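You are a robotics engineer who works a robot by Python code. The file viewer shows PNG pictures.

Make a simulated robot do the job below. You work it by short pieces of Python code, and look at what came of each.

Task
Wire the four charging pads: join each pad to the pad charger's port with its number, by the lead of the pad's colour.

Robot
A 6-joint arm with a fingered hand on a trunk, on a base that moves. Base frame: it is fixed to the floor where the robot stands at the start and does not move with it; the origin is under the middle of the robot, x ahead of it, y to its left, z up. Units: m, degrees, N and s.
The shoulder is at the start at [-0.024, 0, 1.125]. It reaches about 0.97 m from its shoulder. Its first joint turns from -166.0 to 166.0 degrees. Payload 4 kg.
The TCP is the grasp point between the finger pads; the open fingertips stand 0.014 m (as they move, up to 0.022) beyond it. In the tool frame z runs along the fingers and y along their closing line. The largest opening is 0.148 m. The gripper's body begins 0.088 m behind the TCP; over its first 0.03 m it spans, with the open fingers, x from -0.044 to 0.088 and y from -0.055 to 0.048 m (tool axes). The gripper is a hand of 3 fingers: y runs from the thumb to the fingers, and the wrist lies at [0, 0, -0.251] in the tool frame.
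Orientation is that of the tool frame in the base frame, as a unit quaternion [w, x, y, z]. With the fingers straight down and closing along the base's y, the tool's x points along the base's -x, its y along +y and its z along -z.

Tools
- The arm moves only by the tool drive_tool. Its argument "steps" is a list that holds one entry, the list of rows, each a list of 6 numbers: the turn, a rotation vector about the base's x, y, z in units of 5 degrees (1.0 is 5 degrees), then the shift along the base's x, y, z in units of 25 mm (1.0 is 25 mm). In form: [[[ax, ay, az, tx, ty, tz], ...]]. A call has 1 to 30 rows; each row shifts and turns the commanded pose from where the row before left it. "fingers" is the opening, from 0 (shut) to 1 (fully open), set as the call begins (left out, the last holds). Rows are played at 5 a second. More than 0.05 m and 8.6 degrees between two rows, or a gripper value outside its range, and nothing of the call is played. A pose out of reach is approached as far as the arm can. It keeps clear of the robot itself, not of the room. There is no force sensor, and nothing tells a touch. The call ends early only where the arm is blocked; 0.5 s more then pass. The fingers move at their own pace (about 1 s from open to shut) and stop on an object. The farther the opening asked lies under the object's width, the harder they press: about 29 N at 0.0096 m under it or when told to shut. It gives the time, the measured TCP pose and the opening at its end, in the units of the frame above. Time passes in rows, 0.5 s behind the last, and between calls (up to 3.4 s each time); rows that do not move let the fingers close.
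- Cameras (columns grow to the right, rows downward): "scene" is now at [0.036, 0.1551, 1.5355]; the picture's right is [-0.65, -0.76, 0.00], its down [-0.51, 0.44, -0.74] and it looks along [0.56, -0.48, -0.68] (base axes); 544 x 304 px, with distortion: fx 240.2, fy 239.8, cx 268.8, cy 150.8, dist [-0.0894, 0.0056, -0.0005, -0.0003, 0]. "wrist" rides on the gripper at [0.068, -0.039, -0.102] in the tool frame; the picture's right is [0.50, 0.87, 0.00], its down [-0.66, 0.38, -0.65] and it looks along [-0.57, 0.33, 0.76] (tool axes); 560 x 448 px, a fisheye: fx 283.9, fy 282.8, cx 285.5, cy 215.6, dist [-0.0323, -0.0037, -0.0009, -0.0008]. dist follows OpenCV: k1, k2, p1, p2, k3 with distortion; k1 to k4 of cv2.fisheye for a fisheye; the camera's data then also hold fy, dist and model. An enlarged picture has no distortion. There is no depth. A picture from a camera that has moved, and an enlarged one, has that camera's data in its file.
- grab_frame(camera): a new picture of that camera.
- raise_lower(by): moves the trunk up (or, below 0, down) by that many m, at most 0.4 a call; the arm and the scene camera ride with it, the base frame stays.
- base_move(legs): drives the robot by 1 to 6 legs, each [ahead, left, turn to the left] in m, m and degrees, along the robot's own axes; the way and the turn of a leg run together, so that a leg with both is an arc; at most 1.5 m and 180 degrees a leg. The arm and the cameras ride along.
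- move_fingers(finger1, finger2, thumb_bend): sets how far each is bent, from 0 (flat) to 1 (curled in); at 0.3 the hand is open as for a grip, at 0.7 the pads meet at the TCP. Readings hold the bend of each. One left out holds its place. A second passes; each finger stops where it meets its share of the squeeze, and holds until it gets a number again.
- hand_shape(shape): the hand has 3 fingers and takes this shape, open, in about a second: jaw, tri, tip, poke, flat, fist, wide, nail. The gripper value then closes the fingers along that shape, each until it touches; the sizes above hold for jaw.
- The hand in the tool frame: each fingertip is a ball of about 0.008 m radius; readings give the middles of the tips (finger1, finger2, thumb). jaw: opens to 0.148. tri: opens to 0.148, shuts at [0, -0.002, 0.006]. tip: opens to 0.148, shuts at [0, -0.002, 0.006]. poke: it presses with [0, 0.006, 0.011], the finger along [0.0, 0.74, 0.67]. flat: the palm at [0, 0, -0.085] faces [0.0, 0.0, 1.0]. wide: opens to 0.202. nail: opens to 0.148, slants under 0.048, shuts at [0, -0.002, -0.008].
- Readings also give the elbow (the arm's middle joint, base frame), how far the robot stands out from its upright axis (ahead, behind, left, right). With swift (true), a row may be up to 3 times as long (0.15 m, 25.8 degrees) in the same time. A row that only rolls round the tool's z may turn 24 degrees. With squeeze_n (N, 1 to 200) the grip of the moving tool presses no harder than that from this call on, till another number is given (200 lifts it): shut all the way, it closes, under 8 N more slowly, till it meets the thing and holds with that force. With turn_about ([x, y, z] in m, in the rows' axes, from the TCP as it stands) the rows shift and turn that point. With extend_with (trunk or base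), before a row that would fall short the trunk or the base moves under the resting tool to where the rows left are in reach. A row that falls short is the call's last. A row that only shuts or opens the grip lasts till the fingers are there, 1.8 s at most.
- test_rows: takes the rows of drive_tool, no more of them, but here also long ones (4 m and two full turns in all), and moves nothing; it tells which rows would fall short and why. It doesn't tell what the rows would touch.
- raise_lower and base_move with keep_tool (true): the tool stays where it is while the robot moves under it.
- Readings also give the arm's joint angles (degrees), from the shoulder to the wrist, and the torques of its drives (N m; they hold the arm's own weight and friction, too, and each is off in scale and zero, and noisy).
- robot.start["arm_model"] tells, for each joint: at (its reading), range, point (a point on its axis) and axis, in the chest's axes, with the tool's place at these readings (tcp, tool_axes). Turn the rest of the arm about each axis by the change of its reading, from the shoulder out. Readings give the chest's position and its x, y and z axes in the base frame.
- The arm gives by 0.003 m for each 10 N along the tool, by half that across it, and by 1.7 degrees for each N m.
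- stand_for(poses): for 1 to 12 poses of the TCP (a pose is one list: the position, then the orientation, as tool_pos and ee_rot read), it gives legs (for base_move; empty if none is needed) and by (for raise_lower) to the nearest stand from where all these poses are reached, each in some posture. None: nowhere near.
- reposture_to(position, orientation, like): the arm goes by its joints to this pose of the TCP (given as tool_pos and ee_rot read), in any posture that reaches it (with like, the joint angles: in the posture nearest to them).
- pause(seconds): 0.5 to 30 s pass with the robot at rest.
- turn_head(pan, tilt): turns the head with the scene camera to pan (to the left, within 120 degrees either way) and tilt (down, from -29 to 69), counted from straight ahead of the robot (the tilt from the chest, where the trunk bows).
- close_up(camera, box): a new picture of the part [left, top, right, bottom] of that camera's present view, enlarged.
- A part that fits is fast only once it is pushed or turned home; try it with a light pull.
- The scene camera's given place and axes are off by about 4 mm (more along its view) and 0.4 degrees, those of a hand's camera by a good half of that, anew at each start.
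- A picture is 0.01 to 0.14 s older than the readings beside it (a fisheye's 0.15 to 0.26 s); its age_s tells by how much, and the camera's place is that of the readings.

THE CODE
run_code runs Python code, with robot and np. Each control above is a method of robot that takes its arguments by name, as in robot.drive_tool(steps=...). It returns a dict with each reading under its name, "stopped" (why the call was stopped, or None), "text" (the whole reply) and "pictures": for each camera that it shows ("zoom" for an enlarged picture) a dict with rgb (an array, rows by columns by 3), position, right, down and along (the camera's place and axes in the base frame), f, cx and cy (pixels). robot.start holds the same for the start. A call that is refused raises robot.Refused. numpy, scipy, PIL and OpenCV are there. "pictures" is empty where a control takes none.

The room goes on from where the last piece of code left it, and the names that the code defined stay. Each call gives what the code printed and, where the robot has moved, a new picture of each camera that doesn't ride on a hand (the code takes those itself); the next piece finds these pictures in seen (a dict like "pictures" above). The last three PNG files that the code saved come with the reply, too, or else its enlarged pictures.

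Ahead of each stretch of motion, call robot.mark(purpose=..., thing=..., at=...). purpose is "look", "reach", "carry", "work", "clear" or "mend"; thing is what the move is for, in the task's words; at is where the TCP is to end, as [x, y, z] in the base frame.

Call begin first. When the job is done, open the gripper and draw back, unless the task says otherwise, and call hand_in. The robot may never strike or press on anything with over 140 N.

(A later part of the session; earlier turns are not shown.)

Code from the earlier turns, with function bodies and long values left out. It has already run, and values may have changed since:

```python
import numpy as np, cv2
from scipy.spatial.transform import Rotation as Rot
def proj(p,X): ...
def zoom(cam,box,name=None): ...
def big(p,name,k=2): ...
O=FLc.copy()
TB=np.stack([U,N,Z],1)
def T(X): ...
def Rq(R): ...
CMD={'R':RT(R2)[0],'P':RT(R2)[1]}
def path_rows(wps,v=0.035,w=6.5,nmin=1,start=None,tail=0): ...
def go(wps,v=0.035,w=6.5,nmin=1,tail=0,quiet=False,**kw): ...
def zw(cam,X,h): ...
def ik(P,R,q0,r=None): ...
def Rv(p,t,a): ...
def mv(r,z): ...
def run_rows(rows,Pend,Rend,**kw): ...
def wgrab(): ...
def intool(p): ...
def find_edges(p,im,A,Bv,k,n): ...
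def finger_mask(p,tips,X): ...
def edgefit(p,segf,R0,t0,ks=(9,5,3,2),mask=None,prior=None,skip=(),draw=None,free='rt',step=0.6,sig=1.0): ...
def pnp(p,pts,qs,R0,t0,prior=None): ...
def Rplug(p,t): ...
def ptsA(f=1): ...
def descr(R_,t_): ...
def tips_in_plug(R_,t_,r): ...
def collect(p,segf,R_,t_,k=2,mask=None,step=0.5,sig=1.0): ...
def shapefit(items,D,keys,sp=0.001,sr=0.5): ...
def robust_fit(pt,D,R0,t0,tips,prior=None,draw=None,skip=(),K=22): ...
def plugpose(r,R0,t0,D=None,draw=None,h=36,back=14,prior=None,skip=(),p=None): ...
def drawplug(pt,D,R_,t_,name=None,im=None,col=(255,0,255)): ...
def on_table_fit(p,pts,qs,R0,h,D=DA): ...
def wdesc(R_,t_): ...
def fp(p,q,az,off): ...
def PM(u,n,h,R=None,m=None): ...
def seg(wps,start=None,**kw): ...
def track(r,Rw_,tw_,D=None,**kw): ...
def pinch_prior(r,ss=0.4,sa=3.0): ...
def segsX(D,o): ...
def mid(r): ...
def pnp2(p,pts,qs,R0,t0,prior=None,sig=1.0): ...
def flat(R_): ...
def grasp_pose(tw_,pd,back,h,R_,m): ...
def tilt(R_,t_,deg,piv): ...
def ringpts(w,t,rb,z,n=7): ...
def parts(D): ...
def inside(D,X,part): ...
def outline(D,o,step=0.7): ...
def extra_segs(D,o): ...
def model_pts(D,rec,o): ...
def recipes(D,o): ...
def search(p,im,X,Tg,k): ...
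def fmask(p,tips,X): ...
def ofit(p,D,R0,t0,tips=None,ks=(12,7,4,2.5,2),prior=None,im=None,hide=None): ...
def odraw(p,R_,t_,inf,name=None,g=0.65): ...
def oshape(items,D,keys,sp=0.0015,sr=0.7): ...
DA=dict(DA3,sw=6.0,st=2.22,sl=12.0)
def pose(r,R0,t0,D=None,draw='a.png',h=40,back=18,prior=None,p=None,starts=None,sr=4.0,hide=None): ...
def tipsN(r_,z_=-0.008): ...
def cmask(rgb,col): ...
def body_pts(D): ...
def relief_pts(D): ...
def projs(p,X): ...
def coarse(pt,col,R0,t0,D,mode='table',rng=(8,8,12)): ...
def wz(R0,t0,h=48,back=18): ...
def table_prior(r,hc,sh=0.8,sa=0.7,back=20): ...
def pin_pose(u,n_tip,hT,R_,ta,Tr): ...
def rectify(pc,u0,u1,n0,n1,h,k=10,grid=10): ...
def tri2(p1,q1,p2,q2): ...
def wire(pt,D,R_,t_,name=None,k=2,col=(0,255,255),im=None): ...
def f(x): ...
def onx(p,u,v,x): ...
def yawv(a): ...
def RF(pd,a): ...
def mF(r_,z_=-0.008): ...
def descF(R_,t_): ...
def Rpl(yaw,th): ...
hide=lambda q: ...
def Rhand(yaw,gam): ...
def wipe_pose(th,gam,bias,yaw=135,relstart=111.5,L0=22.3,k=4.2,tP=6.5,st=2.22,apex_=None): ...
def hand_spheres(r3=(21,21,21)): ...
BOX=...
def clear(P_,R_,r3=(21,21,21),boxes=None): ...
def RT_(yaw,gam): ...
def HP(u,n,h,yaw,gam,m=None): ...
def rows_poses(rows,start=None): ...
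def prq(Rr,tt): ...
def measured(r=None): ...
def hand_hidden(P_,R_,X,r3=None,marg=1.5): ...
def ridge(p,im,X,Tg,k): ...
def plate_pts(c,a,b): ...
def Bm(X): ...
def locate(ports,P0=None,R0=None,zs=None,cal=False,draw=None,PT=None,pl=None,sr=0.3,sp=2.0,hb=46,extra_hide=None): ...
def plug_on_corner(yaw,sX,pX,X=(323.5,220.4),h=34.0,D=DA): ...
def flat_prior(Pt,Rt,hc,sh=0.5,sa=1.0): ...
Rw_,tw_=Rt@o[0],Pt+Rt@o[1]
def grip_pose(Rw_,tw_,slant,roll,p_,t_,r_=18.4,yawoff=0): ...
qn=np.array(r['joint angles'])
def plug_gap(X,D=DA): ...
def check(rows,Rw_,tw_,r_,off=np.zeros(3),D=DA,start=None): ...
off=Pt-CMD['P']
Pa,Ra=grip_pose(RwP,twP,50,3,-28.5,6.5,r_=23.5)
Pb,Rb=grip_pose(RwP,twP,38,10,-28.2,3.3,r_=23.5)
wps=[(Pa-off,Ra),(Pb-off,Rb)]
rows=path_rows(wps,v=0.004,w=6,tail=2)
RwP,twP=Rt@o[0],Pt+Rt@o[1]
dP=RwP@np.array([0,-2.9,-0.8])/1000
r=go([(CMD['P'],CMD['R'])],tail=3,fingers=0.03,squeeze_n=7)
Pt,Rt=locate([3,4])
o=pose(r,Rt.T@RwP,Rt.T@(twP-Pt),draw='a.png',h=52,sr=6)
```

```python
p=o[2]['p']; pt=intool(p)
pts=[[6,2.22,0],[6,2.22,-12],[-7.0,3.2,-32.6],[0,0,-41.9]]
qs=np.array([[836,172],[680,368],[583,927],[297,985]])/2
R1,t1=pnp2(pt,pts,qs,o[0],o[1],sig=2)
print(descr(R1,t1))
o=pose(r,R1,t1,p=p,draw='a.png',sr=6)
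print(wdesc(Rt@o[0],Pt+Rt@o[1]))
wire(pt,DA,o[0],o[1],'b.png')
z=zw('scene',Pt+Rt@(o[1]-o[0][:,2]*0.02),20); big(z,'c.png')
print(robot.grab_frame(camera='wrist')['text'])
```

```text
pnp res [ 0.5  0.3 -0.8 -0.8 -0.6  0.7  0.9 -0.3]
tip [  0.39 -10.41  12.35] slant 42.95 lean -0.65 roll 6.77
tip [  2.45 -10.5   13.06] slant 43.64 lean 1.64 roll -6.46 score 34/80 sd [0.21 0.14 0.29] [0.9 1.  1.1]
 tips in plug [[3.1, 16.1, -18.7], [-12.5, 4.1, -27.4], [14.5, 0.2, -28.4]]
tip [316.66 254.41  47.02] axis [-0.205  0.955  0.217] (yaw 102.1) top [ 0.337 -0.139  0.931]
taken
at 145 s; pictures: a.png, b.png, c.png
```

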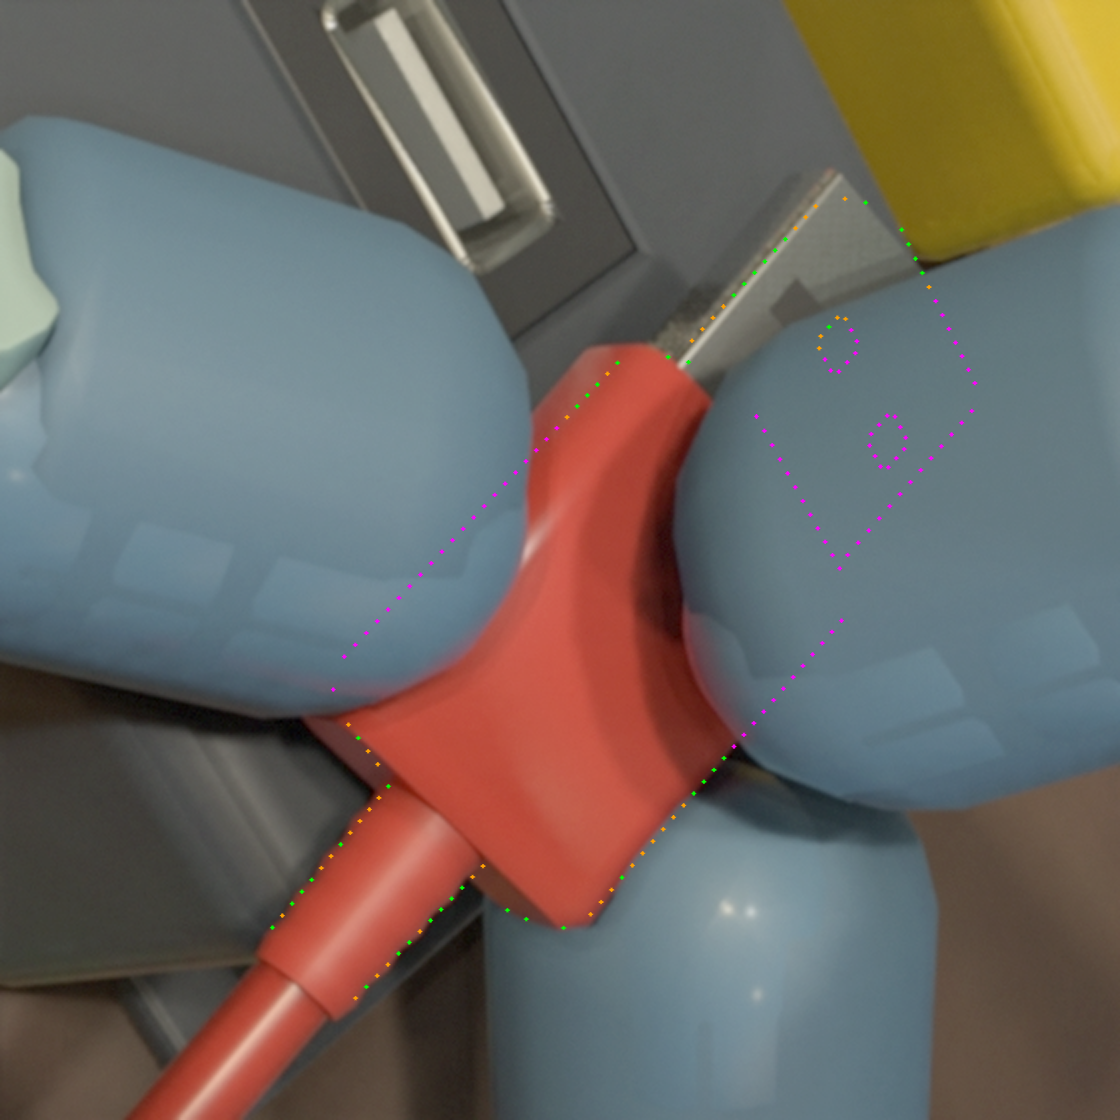

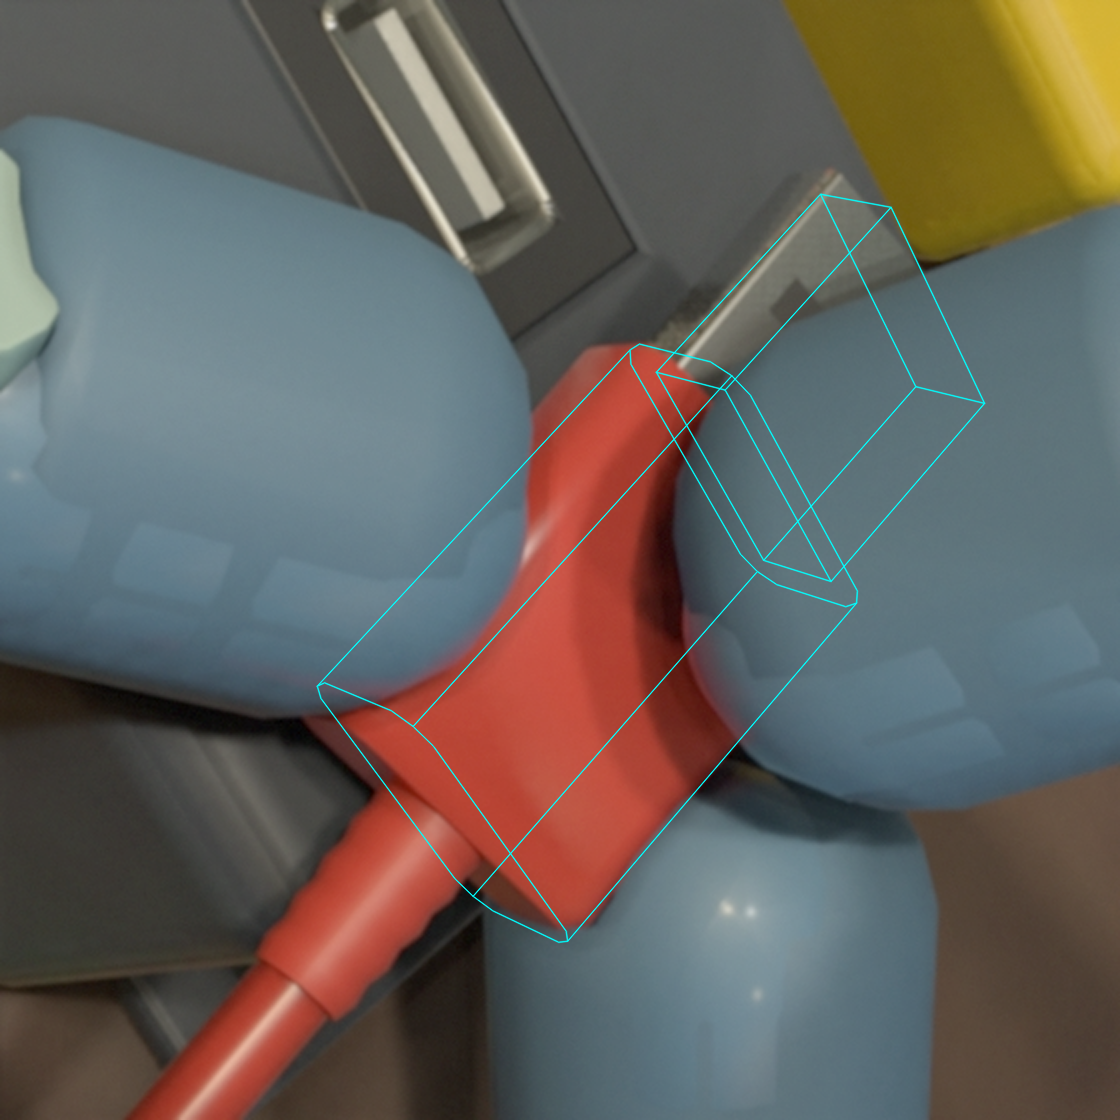

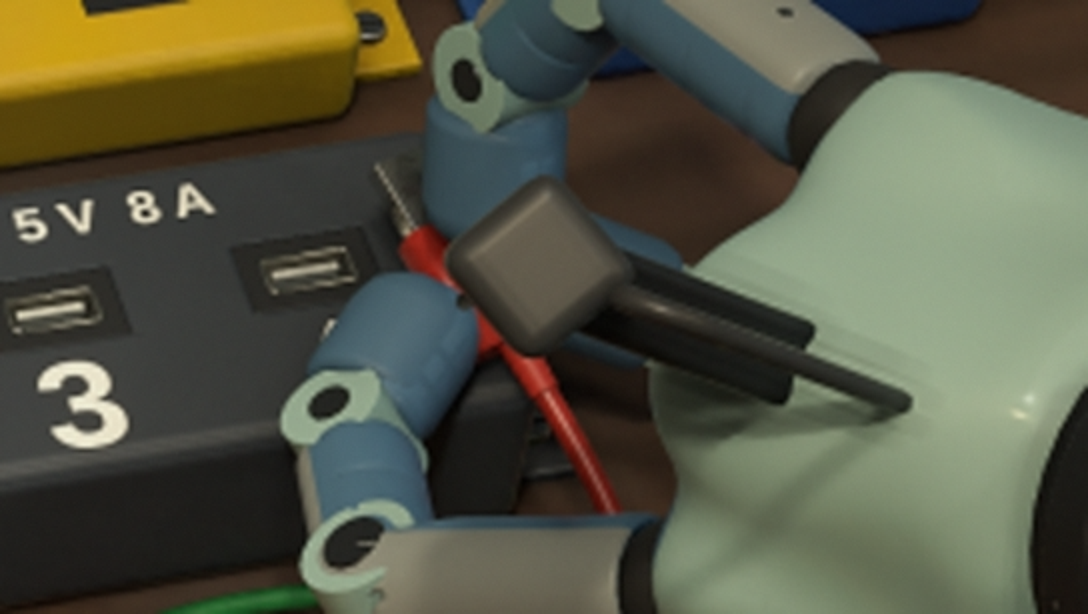

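```python
def fine(pt,R0,t0,r,D=None,ks=(5,3,2),prior=None,draw='a.png',hide=None):
    D=D or DA
    R_,t_,inf=ofit(pt,D,R0,t0,r['fingertips'],ks=ks,prior=prior,hide=hide)
    odraw(pt,R_,t_,inf,draw)
    print(descr(R_,t_),'score %d/%d'%(inf['score'],inf['nvis']),'sd',(inf['sd'][:3]*1000).round(2),np.degrees(inf['sd'][3:]).round(1));print(' tips in plug',tips_in_plug(R_,t_,r).round(1).tolist())
    return R_,t_,inf
o2=fine(pt,R1,t1,r)
wire(pt,DA,o2[0],o2[1],'b.png')
print(wdesc(Rt@o2[0],Pt+Rt@o2[1]))
```

```text
tip [ -0.44 -11.29  11.19] slant 46.75 lean -2.71 roll 11.64 score 49/89 sd [0.16 0.09 0.25] [0.9 0.9 0.8]
 tips in plug [[-3.4, 15.1, -17.0], [-13.8, -0.5, -27.6], [13.0, 4.2, -26.5]]
tip [314.55 252.54  49.15] axis [-0.264  0.923  0.282] (yaw 105.9) top [ 0.051 -0.278  0.959]
at 145 s; pictures: a.png, b.png
```

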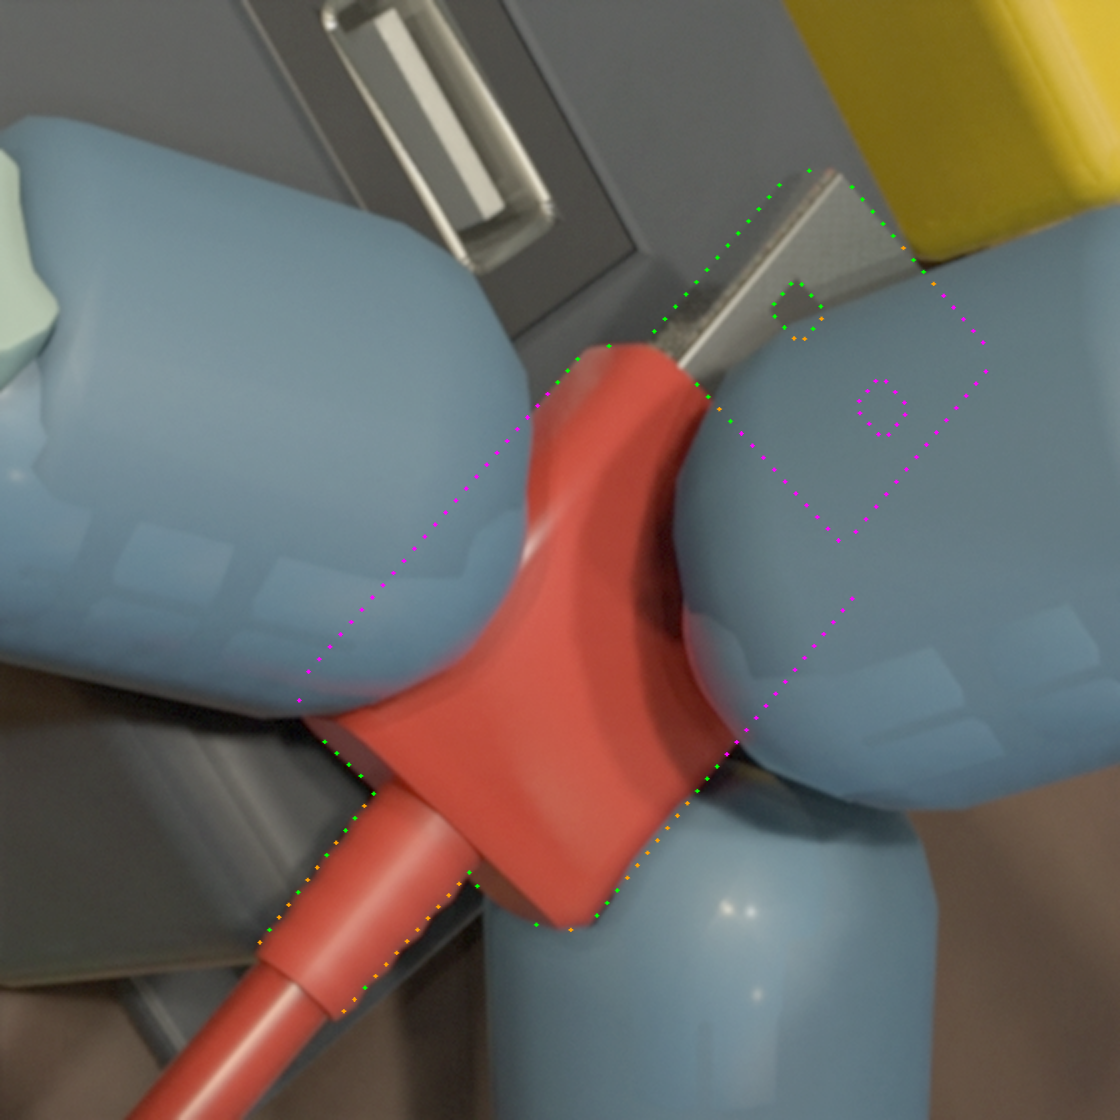

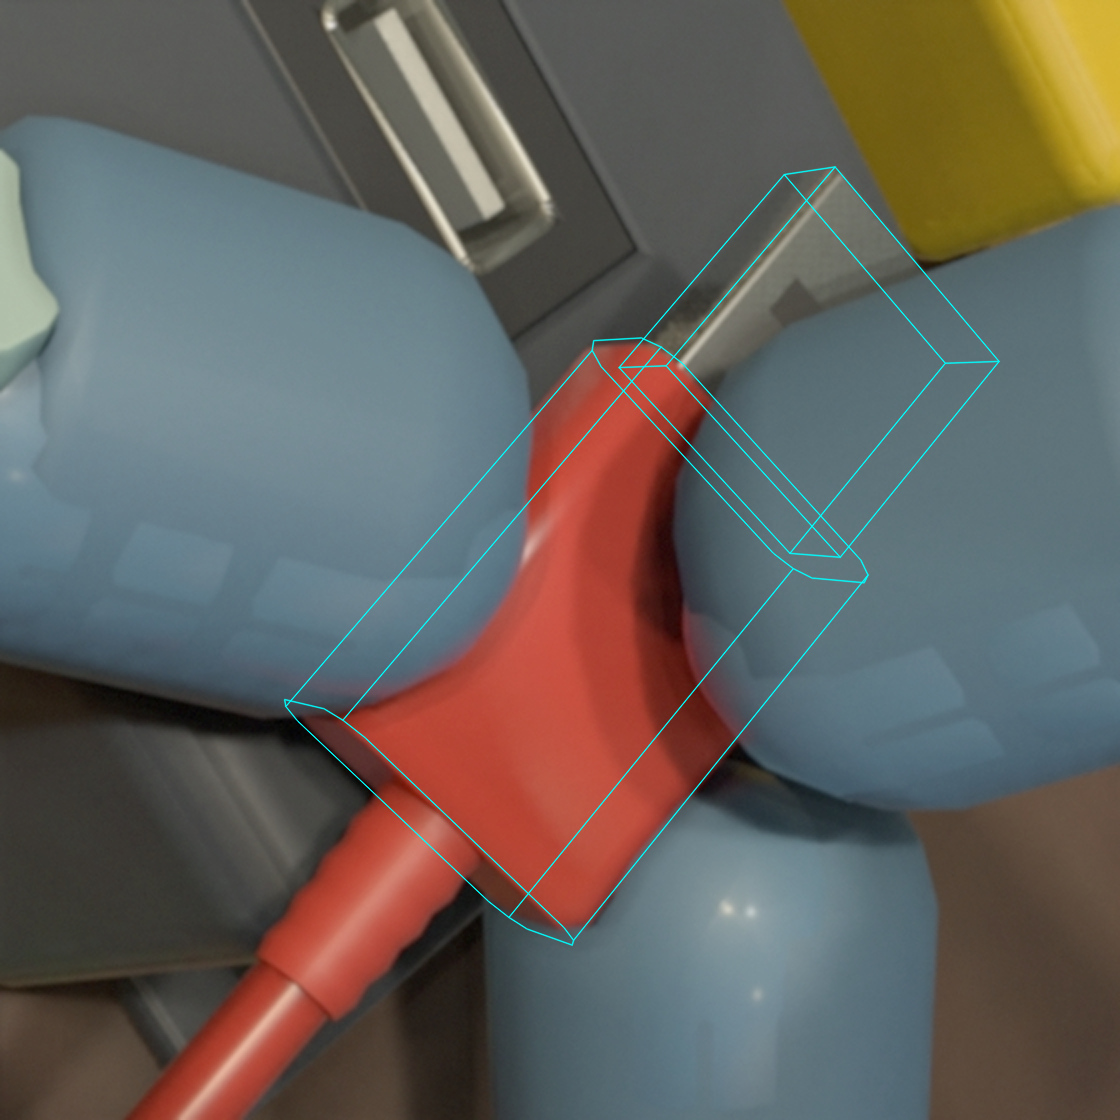

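```python
Rp,tp=o2[0],o2[1]
# blend with the point solution, which agrees within 2 mm
Rp=Rot.from_matrix([Rp,Rp,R1]).mean().as_matrix(); tp=(2*o2[1]+t1)/3
tips=np.array(r['fingertips']); mH=(tips[1]+tips[2])/2; aH=tips[2]-tips[1]; aH/=np.linalg.norm(aH)
def spun(Rp,tp,deg):
    """plug turned nose-down in the pinch by deg"""
    best_=None
    for sg in (1,-1):
        Q=Rot.from_rotvec(aH*np.radians(deg)*sg).as_matrix()
        if best_ is None or (Q@Rp[:,2])@(-Rp[:,1])*np.sign(deg)>best_[0]: best_=((Q@Rp[:,2])@(-Rp[:,1])*np.sign(deg),Q)
    Q=best_[1]; return Q@Rp, mH+Q@(tp-mH)
def plug_corners(D=DA):
    X=[[a*D['sw'],b*D['st'],0] for a in (-1,0,1) for b in (-1,1)]
    for p_ in np.linspace(-D['sl'],-D['sl']-D['bl'],5): X+=[[a*(D['bw']-1),b*D['bt'],p_] for a in (-1,0,1) for b in (-1,1)]
    return np.array(X)
def plug_clear(Rw_,tw_,D=DA):
    Xw=((tw_-O)*1000+plug_corners(D)@Rw_.T)@TB;res={}
    for k,(lo,hi,rr) in BOX.items():
        lo=np.array(lo,float)+rr; hi=np.array(hi,float)-rr; lo[2]-=rr
        d=np.linalg.norm(np.maximum(0,np.maximum(lo-Xw,Xw-hi)),axis=1)-rr
        if d.min()<15: res[k]=round(float(d.min()),1)
    return res
Rs,ts=spun(Rp,tp,32)
print(descr(Rp,tp));print(descr(Rs,ts))
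Rh=Rpl(90,87)@Rs.T
print('tool z',Rh[:,2]@TB,'hinge axis',(Rh@aH)@TB)
def contact_pose(Rh,Rs,ts,u_,n_,h_,D=DA):
    C=np.array([[a*D['sw'],D['st'],0] for a in (-1,1)])/1000@Rs.T+ts
    Cw=C@Rh.T@TB; c=Cw.mean(0); c[1]=Cw[:,1].max()
    return O+TB@(np.array([u_,n_,h_])/1000-c)
Ppre=contact_pose(Rh,Rp,tp,259.5,212,28)
print(wdesc(Rh@Rp,Ppre+Rh@tp),clear(Ppre,Rh,(10,16,15)),ik(Ppre,Rh,np.array([2,54,0,68,0,65,58.])))
H0=T(CMD['P']+CMD['R']@mH)*1000;H9=T(Ppre+Rh@mH)*1000;print(H0,H9)
from scipy.spatial.transform import Slerp
sl=Slerp([0,1],Rot.from_matrix([CMD['R'],Rh]))
def HR(H,R_): return (Bm(H)[0]-R_@mH,R_)
wps=[HR(H0+[0,-1,9],CMD['R']),HR([310,210,62],sl(0.25).as_matrix()),HR([285,198,62],sl(0.62).as_matrix()),HR(H9+[3,-1,4],sl(0.93).as_matrix()),(Ppre,Rh)]
rows=path_rows(wps,v=0.009,w=5,tail=3)
q=np.array(r['joint angles'])
for P_,R_ in rows_poses(rows)[:-3]:
    q,e=ik(P_,R_,q); print((T(P_+R_@mH)*1000).round(1),plug_clear(R_@Rp,P_+R_@tp),clear(P_,R_,(10,16,15)),q)
```

```text
tip [ -0.16 -11.    11.57] slant 45.50 lean -1.99 roll 10.03
tip [ 0.3   2.49 18.1 ] slant 13.52 lean -1.02 roll 10.05
tool z [-0.0238 -0.1819 -0.983 ] hinge axis [-0.9891  0.1461 -0.018 ]
tip [259.58 210.1   26.74] axis [ 0.073  0.568 -0.82 ] (yaw 82.7) top [-0.035  0.823  0.567] {'charger': (5.0, 1), 'table': 37.6} (array([ 2.6, 50.2,  0. , 74.9,  1.4, 57.8, 66.5]), 0.0)
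[321.9083 227.7026  42.1268] [257.9374 196.0812  49.9997]
[321.9 227.3  45.5] {'charger': 4.5} {'charger': (3.6, 19), 'table': 23.4} [ 21.3  49.    0.  112.4 130.2  54.2 -96. ]
[320.8 225.2  50.8] {'charger': 10.0} {'charger': (7.3, 19), 'table': 29.1} [ 20.9  47.3   0.  113.2 129.9  51.9 -94.6]
[318.2 221.4  54.5] {'charger': 14.1} {'charger': (9.6, 19), 'table': 33.5} [ 20.   44.9   0.  114.  129.1  46.8 -91.5]
[315.1 217.   57.3] {} {'charger': (11.5, 19), 'table': 37.3} [ 18.8  42.5   0.  114.3 127.3  40.7 -87.1]
[312.  212.8  60.1] {} {'charger': (14.4, 19), 'table': 41.2} [ 17.5  40.3   0.  114.1 124.2  34.7 -81.5]
[308.4 209.4  61.7] {} {'table': 44.0} [ 16.1  38.7   0.  113.3 119.2  28.8 -73.9]
[304.2 207.   62.1] {} {'table': 45.6} [ 14.6  37.7   0.  112.  110.9  23.3 -63.2]
[299.8 204.8  62.1] {} {'table': 47.0} [ 13.2  37.    0.  110.1  97.3  18.8 -47.2]
[295.5 202.7  62.1] {} {'table': 48.4} [ 11.7  36.8   0.  107.9  76.8  16.2 -24.4]
[291.1 200.7  62.1] {'charger': 14.1} {'table': 49.9} [ 10.3  36.9   0.  105.4  53.1  16.6   1.5]
[286.7 198.9  61.9] {'charger': 12.1} {'table': 50.6} [  9.   37.4   0.  102.5  33.9  19.6  22.8]
[281.9 197.6  61. ] {'charger': 9.5} {'table': 50.0} [ 7.7 38.4  0.  99.1 21.3 24.4 37.4]
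[276.9 196.9  59.5] {'charger': 6.9} {'table': 48.8} [ 6.5 39.9  0.  95.3 13.5 30.  47.1]
[271.9 196.3  57.8] {'charger': 5.4} {'table': 47.5} [ 5.4 41.7  0.  91.2  8.5 36.1 53.9]
[266.9 195.7  56.1] {'charger': 4.7} {'charger': (13.7, 0), 'table': 46.1} [ 4.4 43.8  0.  86.8  5.3 42.5 58.9]
[262.3 195.4  54. ] {'charger': 4.0} {'charger': (10.6, 0), 'table': 43.3} [ 3.5 46.3  0.  82.   3.2 49.1 62.8]
[259.  195.7  51.5] {'charger': 4.7} {'charger': (7.2, 0), 'table': 39.6} [ 2.8 48.9  0.  77.3  1.9 55.1 65.5]
[257.9 196.1  50. ] {'charger': 5.0} {'charger': (5.0, 1), 'table': 37.6} [ 2.6 50.2  0.  74.9  1.4 57.8 66.5]
at 145 s; pictures: none, as the robot has not moved
```

```python
wps=[HR(H0+[0,-1,9],CMD['R']),HR([310,208,62],sl(0.25).as_matrix()),HR([285,193,62],sl(0.62).as_matrix()),HR(H9+[3,-3,4],sl(0.93).as_matrix()),(Ppre,Rh)]
robot.mark(purpose='carry',thing='wide plug of the red lead',at=[float(x) for x in Ppre])
r=go(wps,v=0.009,w=5,tail=3)
big(wgrab(),'w.png')
Pt,Rt=locate([2,3])
q=proj(intool(wgrab()),tp-Rp[:,2]*0.018)[0]; p=zoom('wrist',[q[0]-46,q[1]-46,q[0]+46,q[1]+46]); pt=intool(p)
o=fine(pt,Rp,tp,r,ks=(9,5,3,2))
print(wdesc(Rt@o[0],Pt+Rt@o[1]))
z=zw('scene',Pt+Rt@(o[1]-o[0][:,2]*0.02),24); big(z,'c.png')
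```

```text
t 149.7 tcp(T) [258.9055 199.5893  40.3   ] err mm(T) [ 0.8003 -1.9474  0.1644] rot err [ 0.0282 -0.1344  0.0253] stopped None
 bend [0.75, 0.72, 0.59] tips [[0.0077, 0.0047, -0.0119], [-0.0126, 0.008, -0.0082], [-0.0001, -0.0148, -0.0085]] 
 q [2.6, 49.9, 0.0, 75.6, 1.2, 57.4, 66.5] tau [1.71, -24.16, 0.28, -5.39, 0.02, -0.03, -0.19]
locate: true-read [-0.1   1.3  -0.11] rot [ 0.15 -0.22  0.2 ] sd [0.05 0.03 0.2 ] inl 109/127 true-cmd [ 0.7  -0.64  0.06] 
tip [  0.79 -11.04  11.88] slant 48.00 lean 0.43 roll 6.14 score 49/86 sd [0.18 0.08 0.24] [0.9 1.2 1.1]
 tips in plug [[-1.3, 16.3, -17.4], [-12.9, 1.5, -26.7], [13.0, 4.2, -27.5]]
tip [261.27 209.33  26.54] axis [ 0.123  0.599 -0.791] (yaw 78.4) top [0.021 0.796 0.605]
at 150 s; pictures: scene, w.png, a.png, c.png
```

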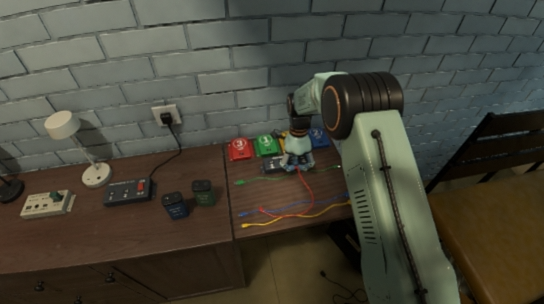

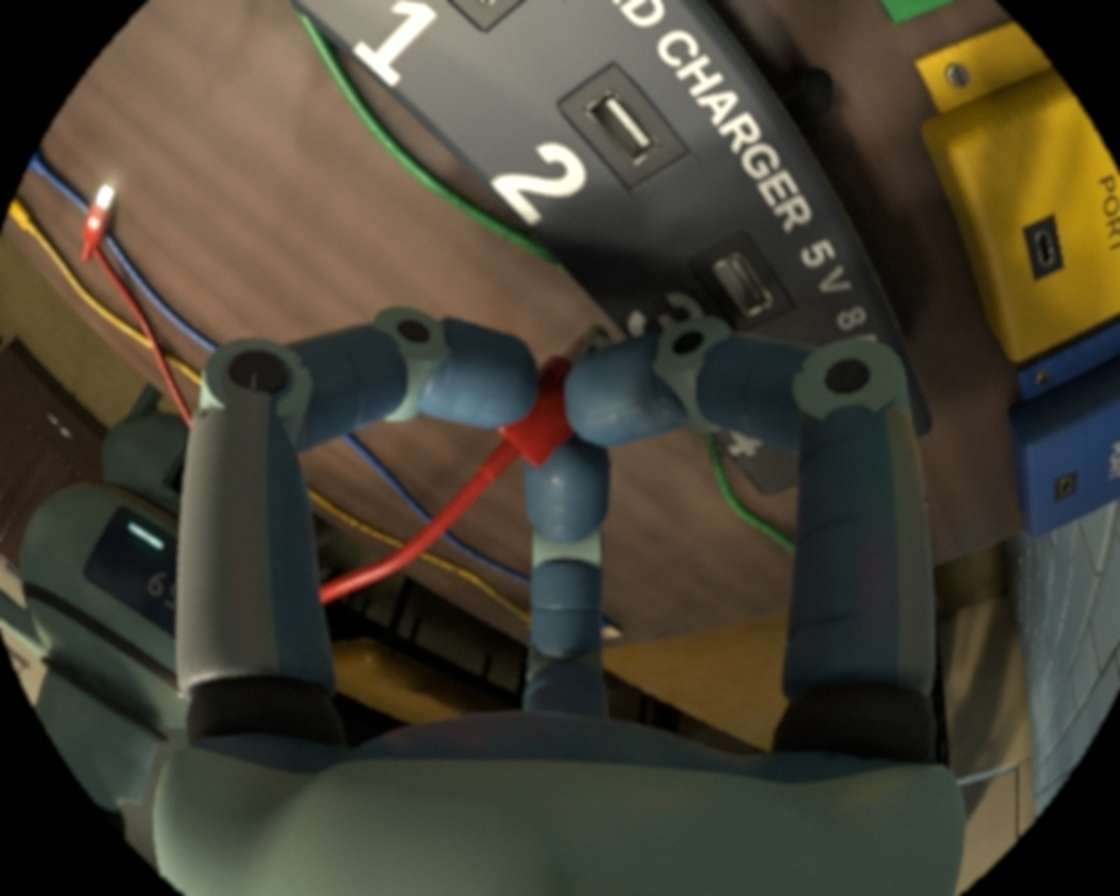

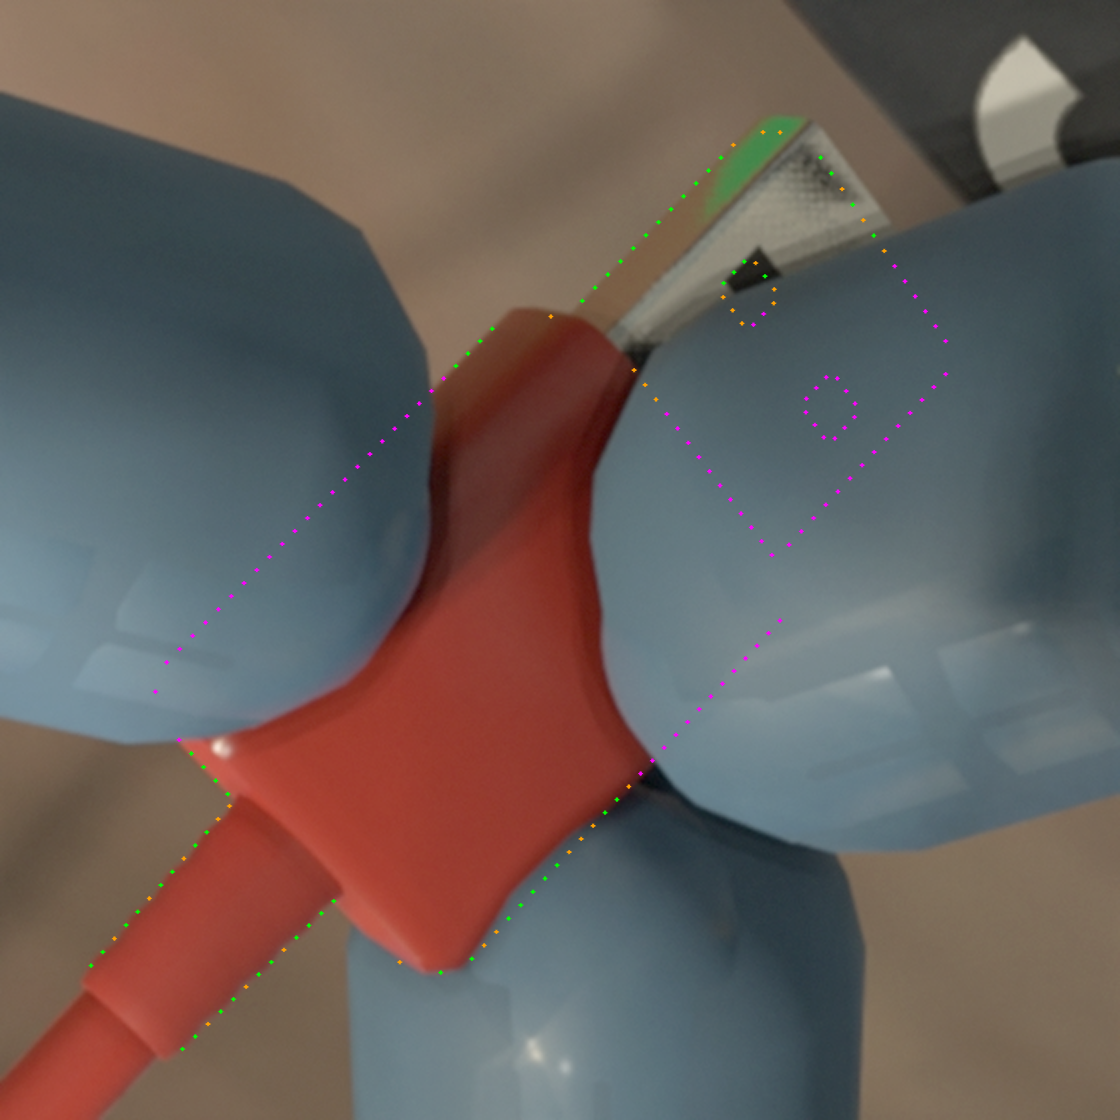

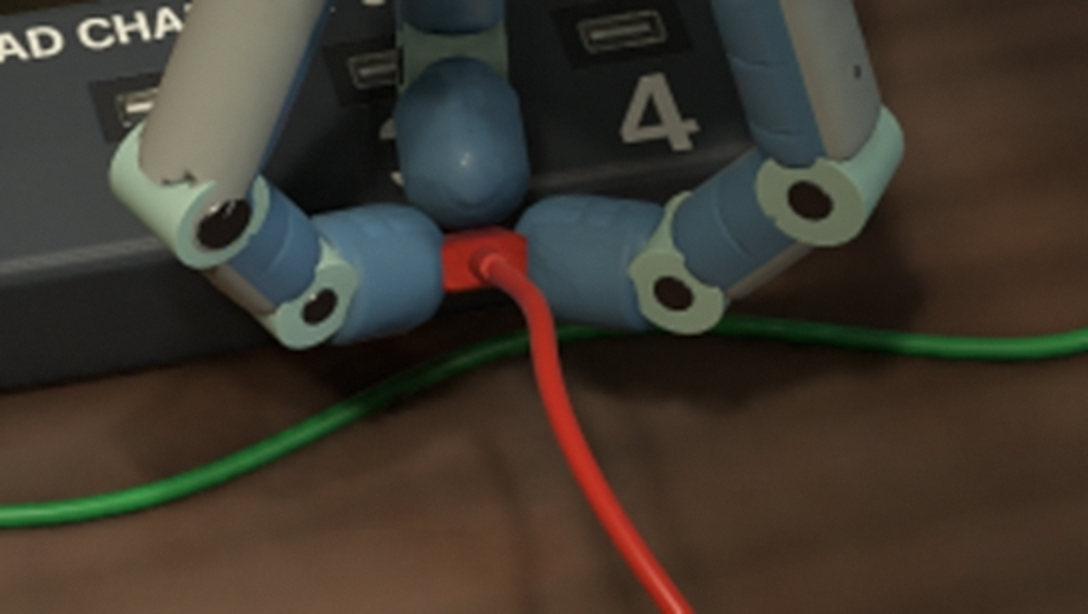

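```python
Rp=Rot.from_matrix([Rp,o[0]]).mean().as_matrix(); tp=(tp+o[1])/2
tips=np.array(r['fingertips']); mH=(tips[1]+tips[2])/2; aH=tips[2]-tips[1]; aH/=np.linalg.norm(aH)
off=TB@np.array([0.7,-1.1,0.3])/1000
wps=[]
for s_,hh in ((0,27.5),(8,27.5),(16,27.6),(25,27.8),(34,28)):
    Rs,ts=spun(Rp,tp,s_+1e-6); P_=contact_pose(Rh,Rs,ts,259.5,217,hh)
    wps.append((P_-off,Rh)); print(wdesc(Rh@Rs,P_+Rh@ts),clear(P_,Rh,(9,15,15)))
robot.mark(purpose='work',thing='wide plug of the red lead',at=[float(x) for x in wps[-1][0]])
r=go(wps,v=0.0035,tail=1)
Pt,Rt=locate([2,3])
q=proj(intool(wgrab()),ts-Rs[:,2]*0.018)[0]; p=zoom('wrist',[q[0]-46,q[1]-46,q[0]+46,q[1]+46]); pt=intool(p)
big(p,'b.png')
wire(pt,DA,Rs,ts,'a.png')
z=zw('scene',Pt+Rt@(ts-Rs[:,2]*0.02),24); big(z,'c.png')
```

```text
tip [259.51 214.88  26.2 ] axis [ 0.097  0.583 -0.807] (yaw 80.6) top [-0.003  0.811  0.585] {'charger': (3.7, 0), 'table': 37.4}
tip [259.48 214.78  26.46] axis [ 0.078  0.466 -0.881] (yaw 80.5) top [0.007 0.884 0.468] {'charger': (5.4, 0), 'table': 39.4}
tip [259.47 214.71  26.84] axis [ 0.057  0.341 -0.938] (yaw 80.4) top [0.015 0.94  0.342] {'charger': (7.0, 0), 'table': 41.0}
tip [259.45 214.66  27.37] axis [ 0.034  0.192 -0.981] (yaw 80.0) top [0.021 0.981 0.192] {'charger': (8.4, 0), 'table': 42.4}
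tip [259.45 214.65  27.92] axis [ 0.009  0.038 -0.999] (yaw 76.3) top [0.023 0.999 0.038] {'charger': (9.1, 0), 'table': 43.1}
t 151.6 tcp(T) [261.046  220.6347  44.4   ] err mm(T) [ 1.8226 -1.7765 -0.7696] rot err [-0.0063 -0.0157  0.1299] stopped None
 bend [0.73, 0.71, 0.59] tips [[0.0112, 0.0075, -0.0098], [-0.0146, 0.0085, -0.0077], [-0.0001, -0.0169, -0.0079]] 
 q [2.6, 52.3, 0.0, 69.3, 1.2, 61.2, 66.6] tau [1.93, -24.43, 0.67, -6.53, 0.0, -0.28, -0.15]
locate: true-read [-1.17  0.25  0.4 ] rot [ 0.26 -0.1   0.25] sd [0.04 0.06 0.15] inl 98/104 true-cmd [ 0.65 -1.52 -0.37]
at 152 s; pictures: scene, b.png, a.png, c.png
```

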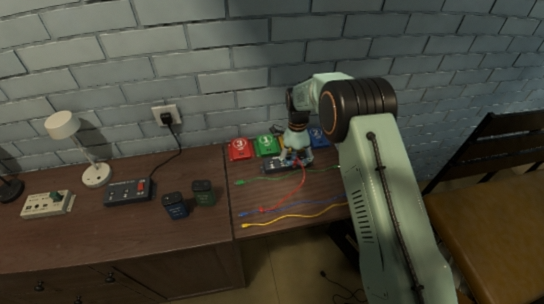

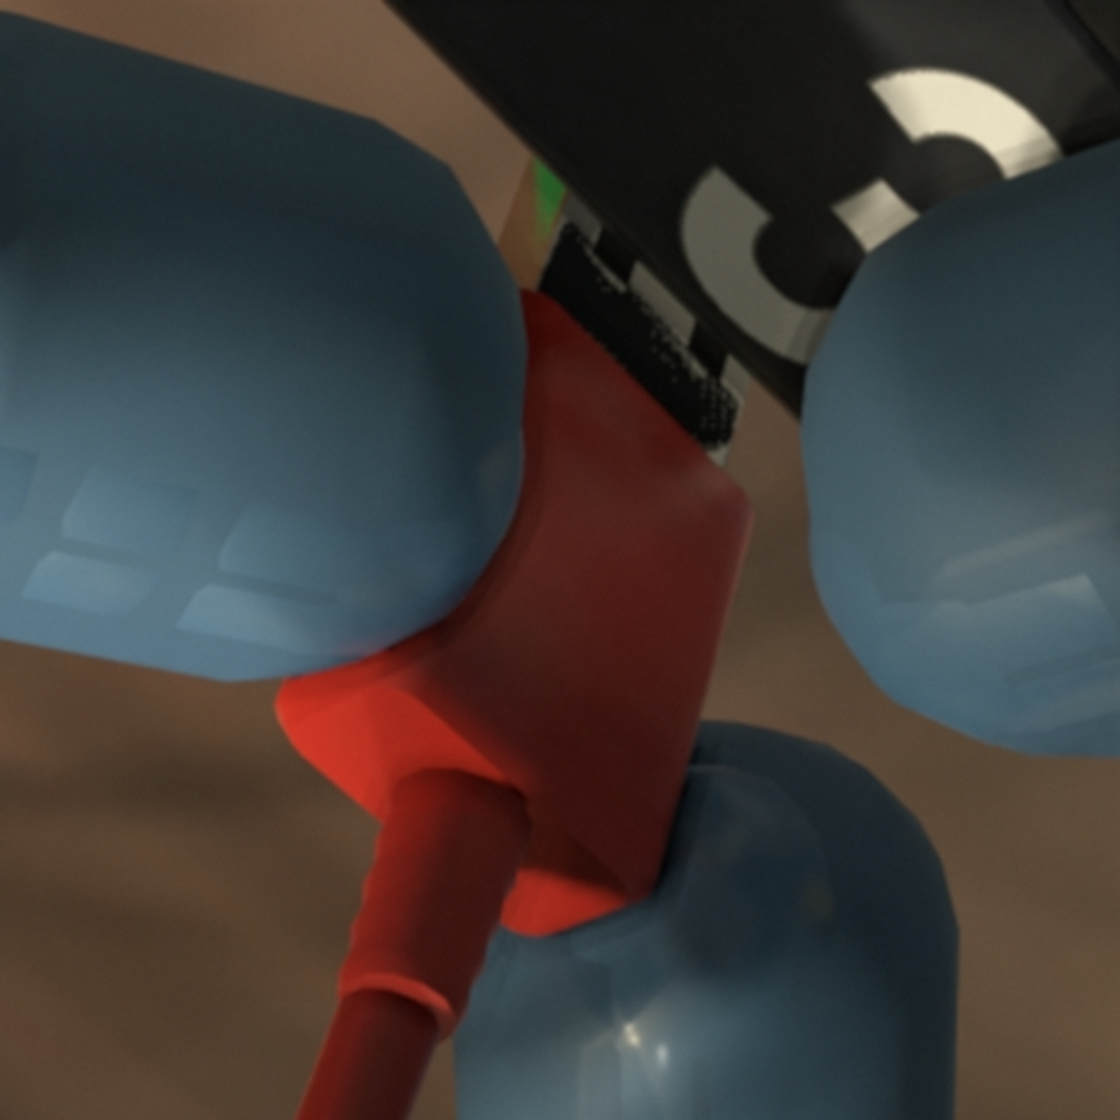

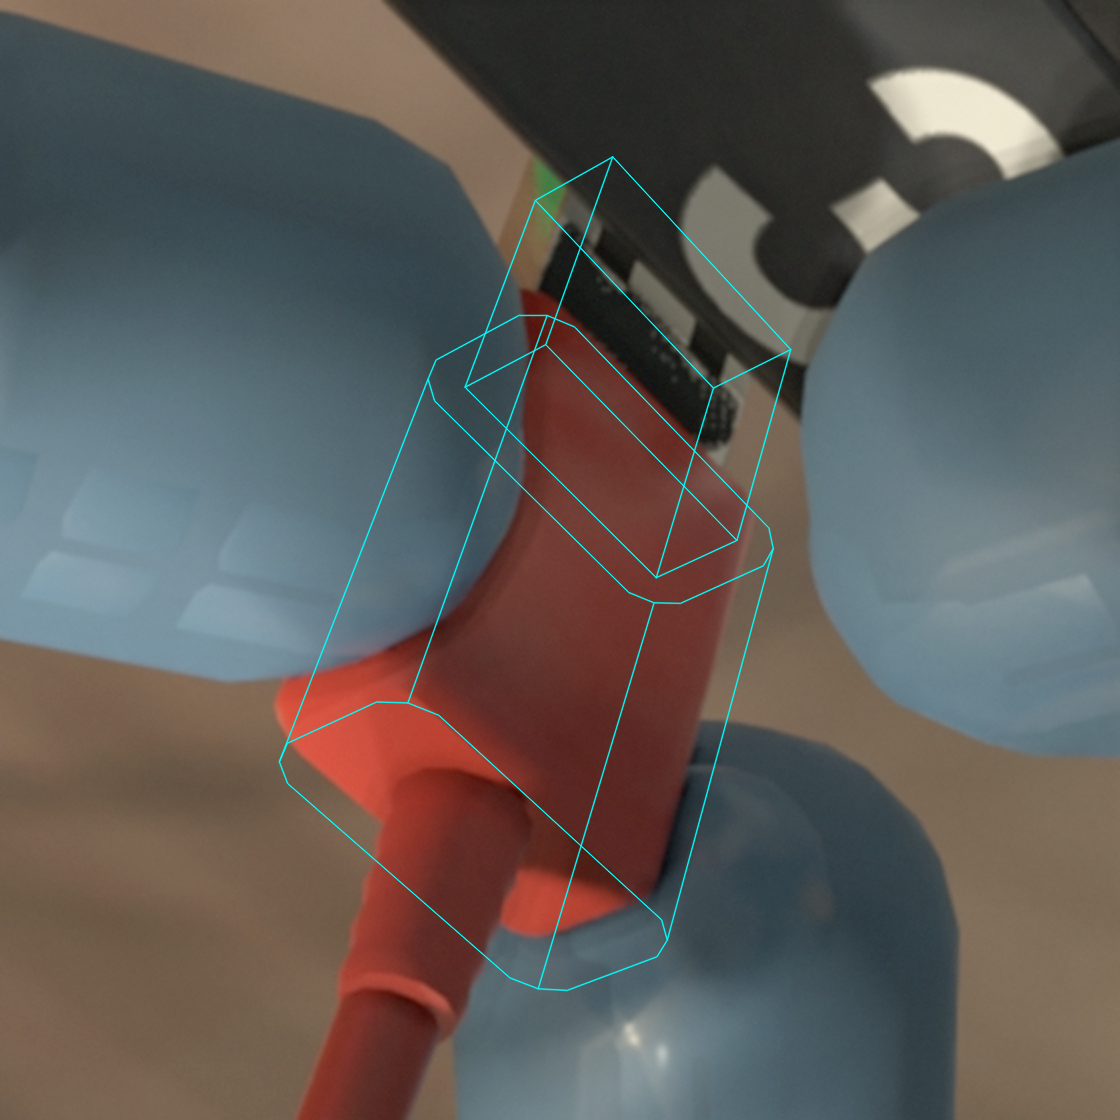

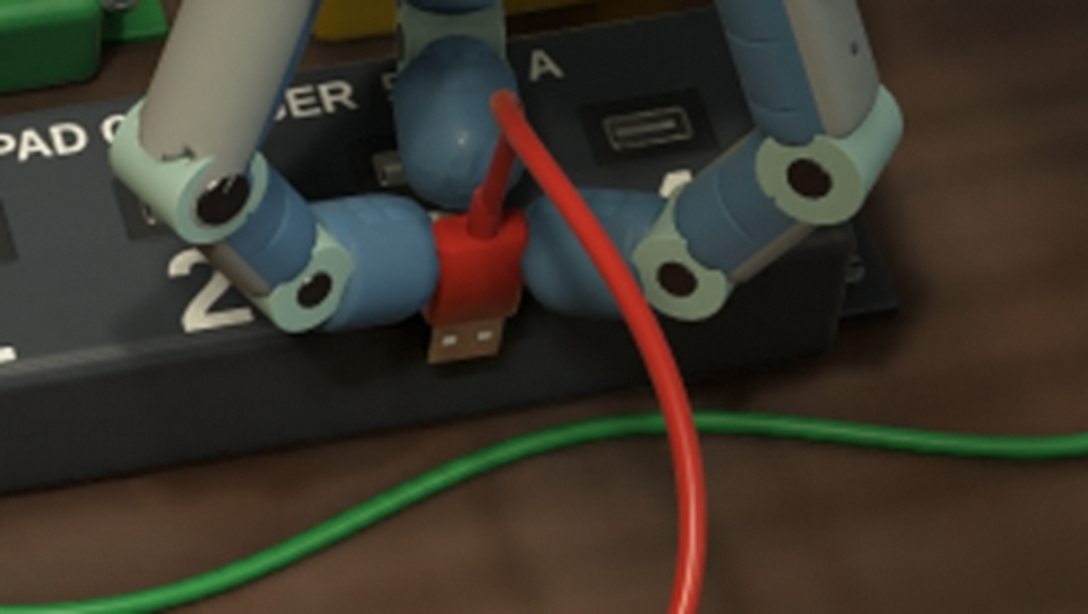

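```python
def nearP(pt,r,rad=11.0,idx=(1,2)):
    """picture spots round the pinching tips, where pads sink into the plug"""
    tp_=np.array(r['fingertips'])[list(idx)]; c=proj(pt,tp_); rr=rad/1000*pt['f']/np.linalg.norm(tp_-pt['position'],axis=1)
    return lambda q:(np.linalg.norm(q[:,None]-c[None],axis=2)<rr[None]).any(1)
pts=[[0,0,-41.9],[3,2.22,-5.8],[-3,2.22,-5.8],[-7.1,3.27,-12.2],[7.0,-3.2,-32.5]]
qs=np.array([[396,1012],[614,250],[709,350],[752,505],[279,705]])/2
R1,t1=pnp2(pt,pts,qs,Rs,ts,sig=2)
print(descr(R1,t1))
o=fine(pt,R1,t1,r,ks=(5,3,2),hide=nearP(pt,r,9.5))
wire(pt,DA,o[0],o[1],'b.png')
print(wdesc(Rt@o[0],Pt+Rt@o[1]))
```

```text
pnp res [ 0.5 -1.1  1.1 -0.4 -1.  -0.8  0.2  1.2 -0.8  1.1]
tip [-1.01  3.09 20.05] slant 13.67 lean -1.89 roll 5.52
tip [-0.3   3.47 21.06] slant 14.90 lean -2.71 roll 7.76 score 52/104 sd [0.25 0.15 0.5 ] [0.3 0.5 0.6]
 tips in plug [[-3.3, 24.1, -25.5], [-13.8, 0.8, -29.7], [15.2, 4.6, -28.6]]
tip [258.57 213.84  24.7 ] axis [-0.023  0.085 -0.996] (yaw 105.3) top [0.033 0.996 0.085]
at 152 s; pictures: a.png, b.png
```

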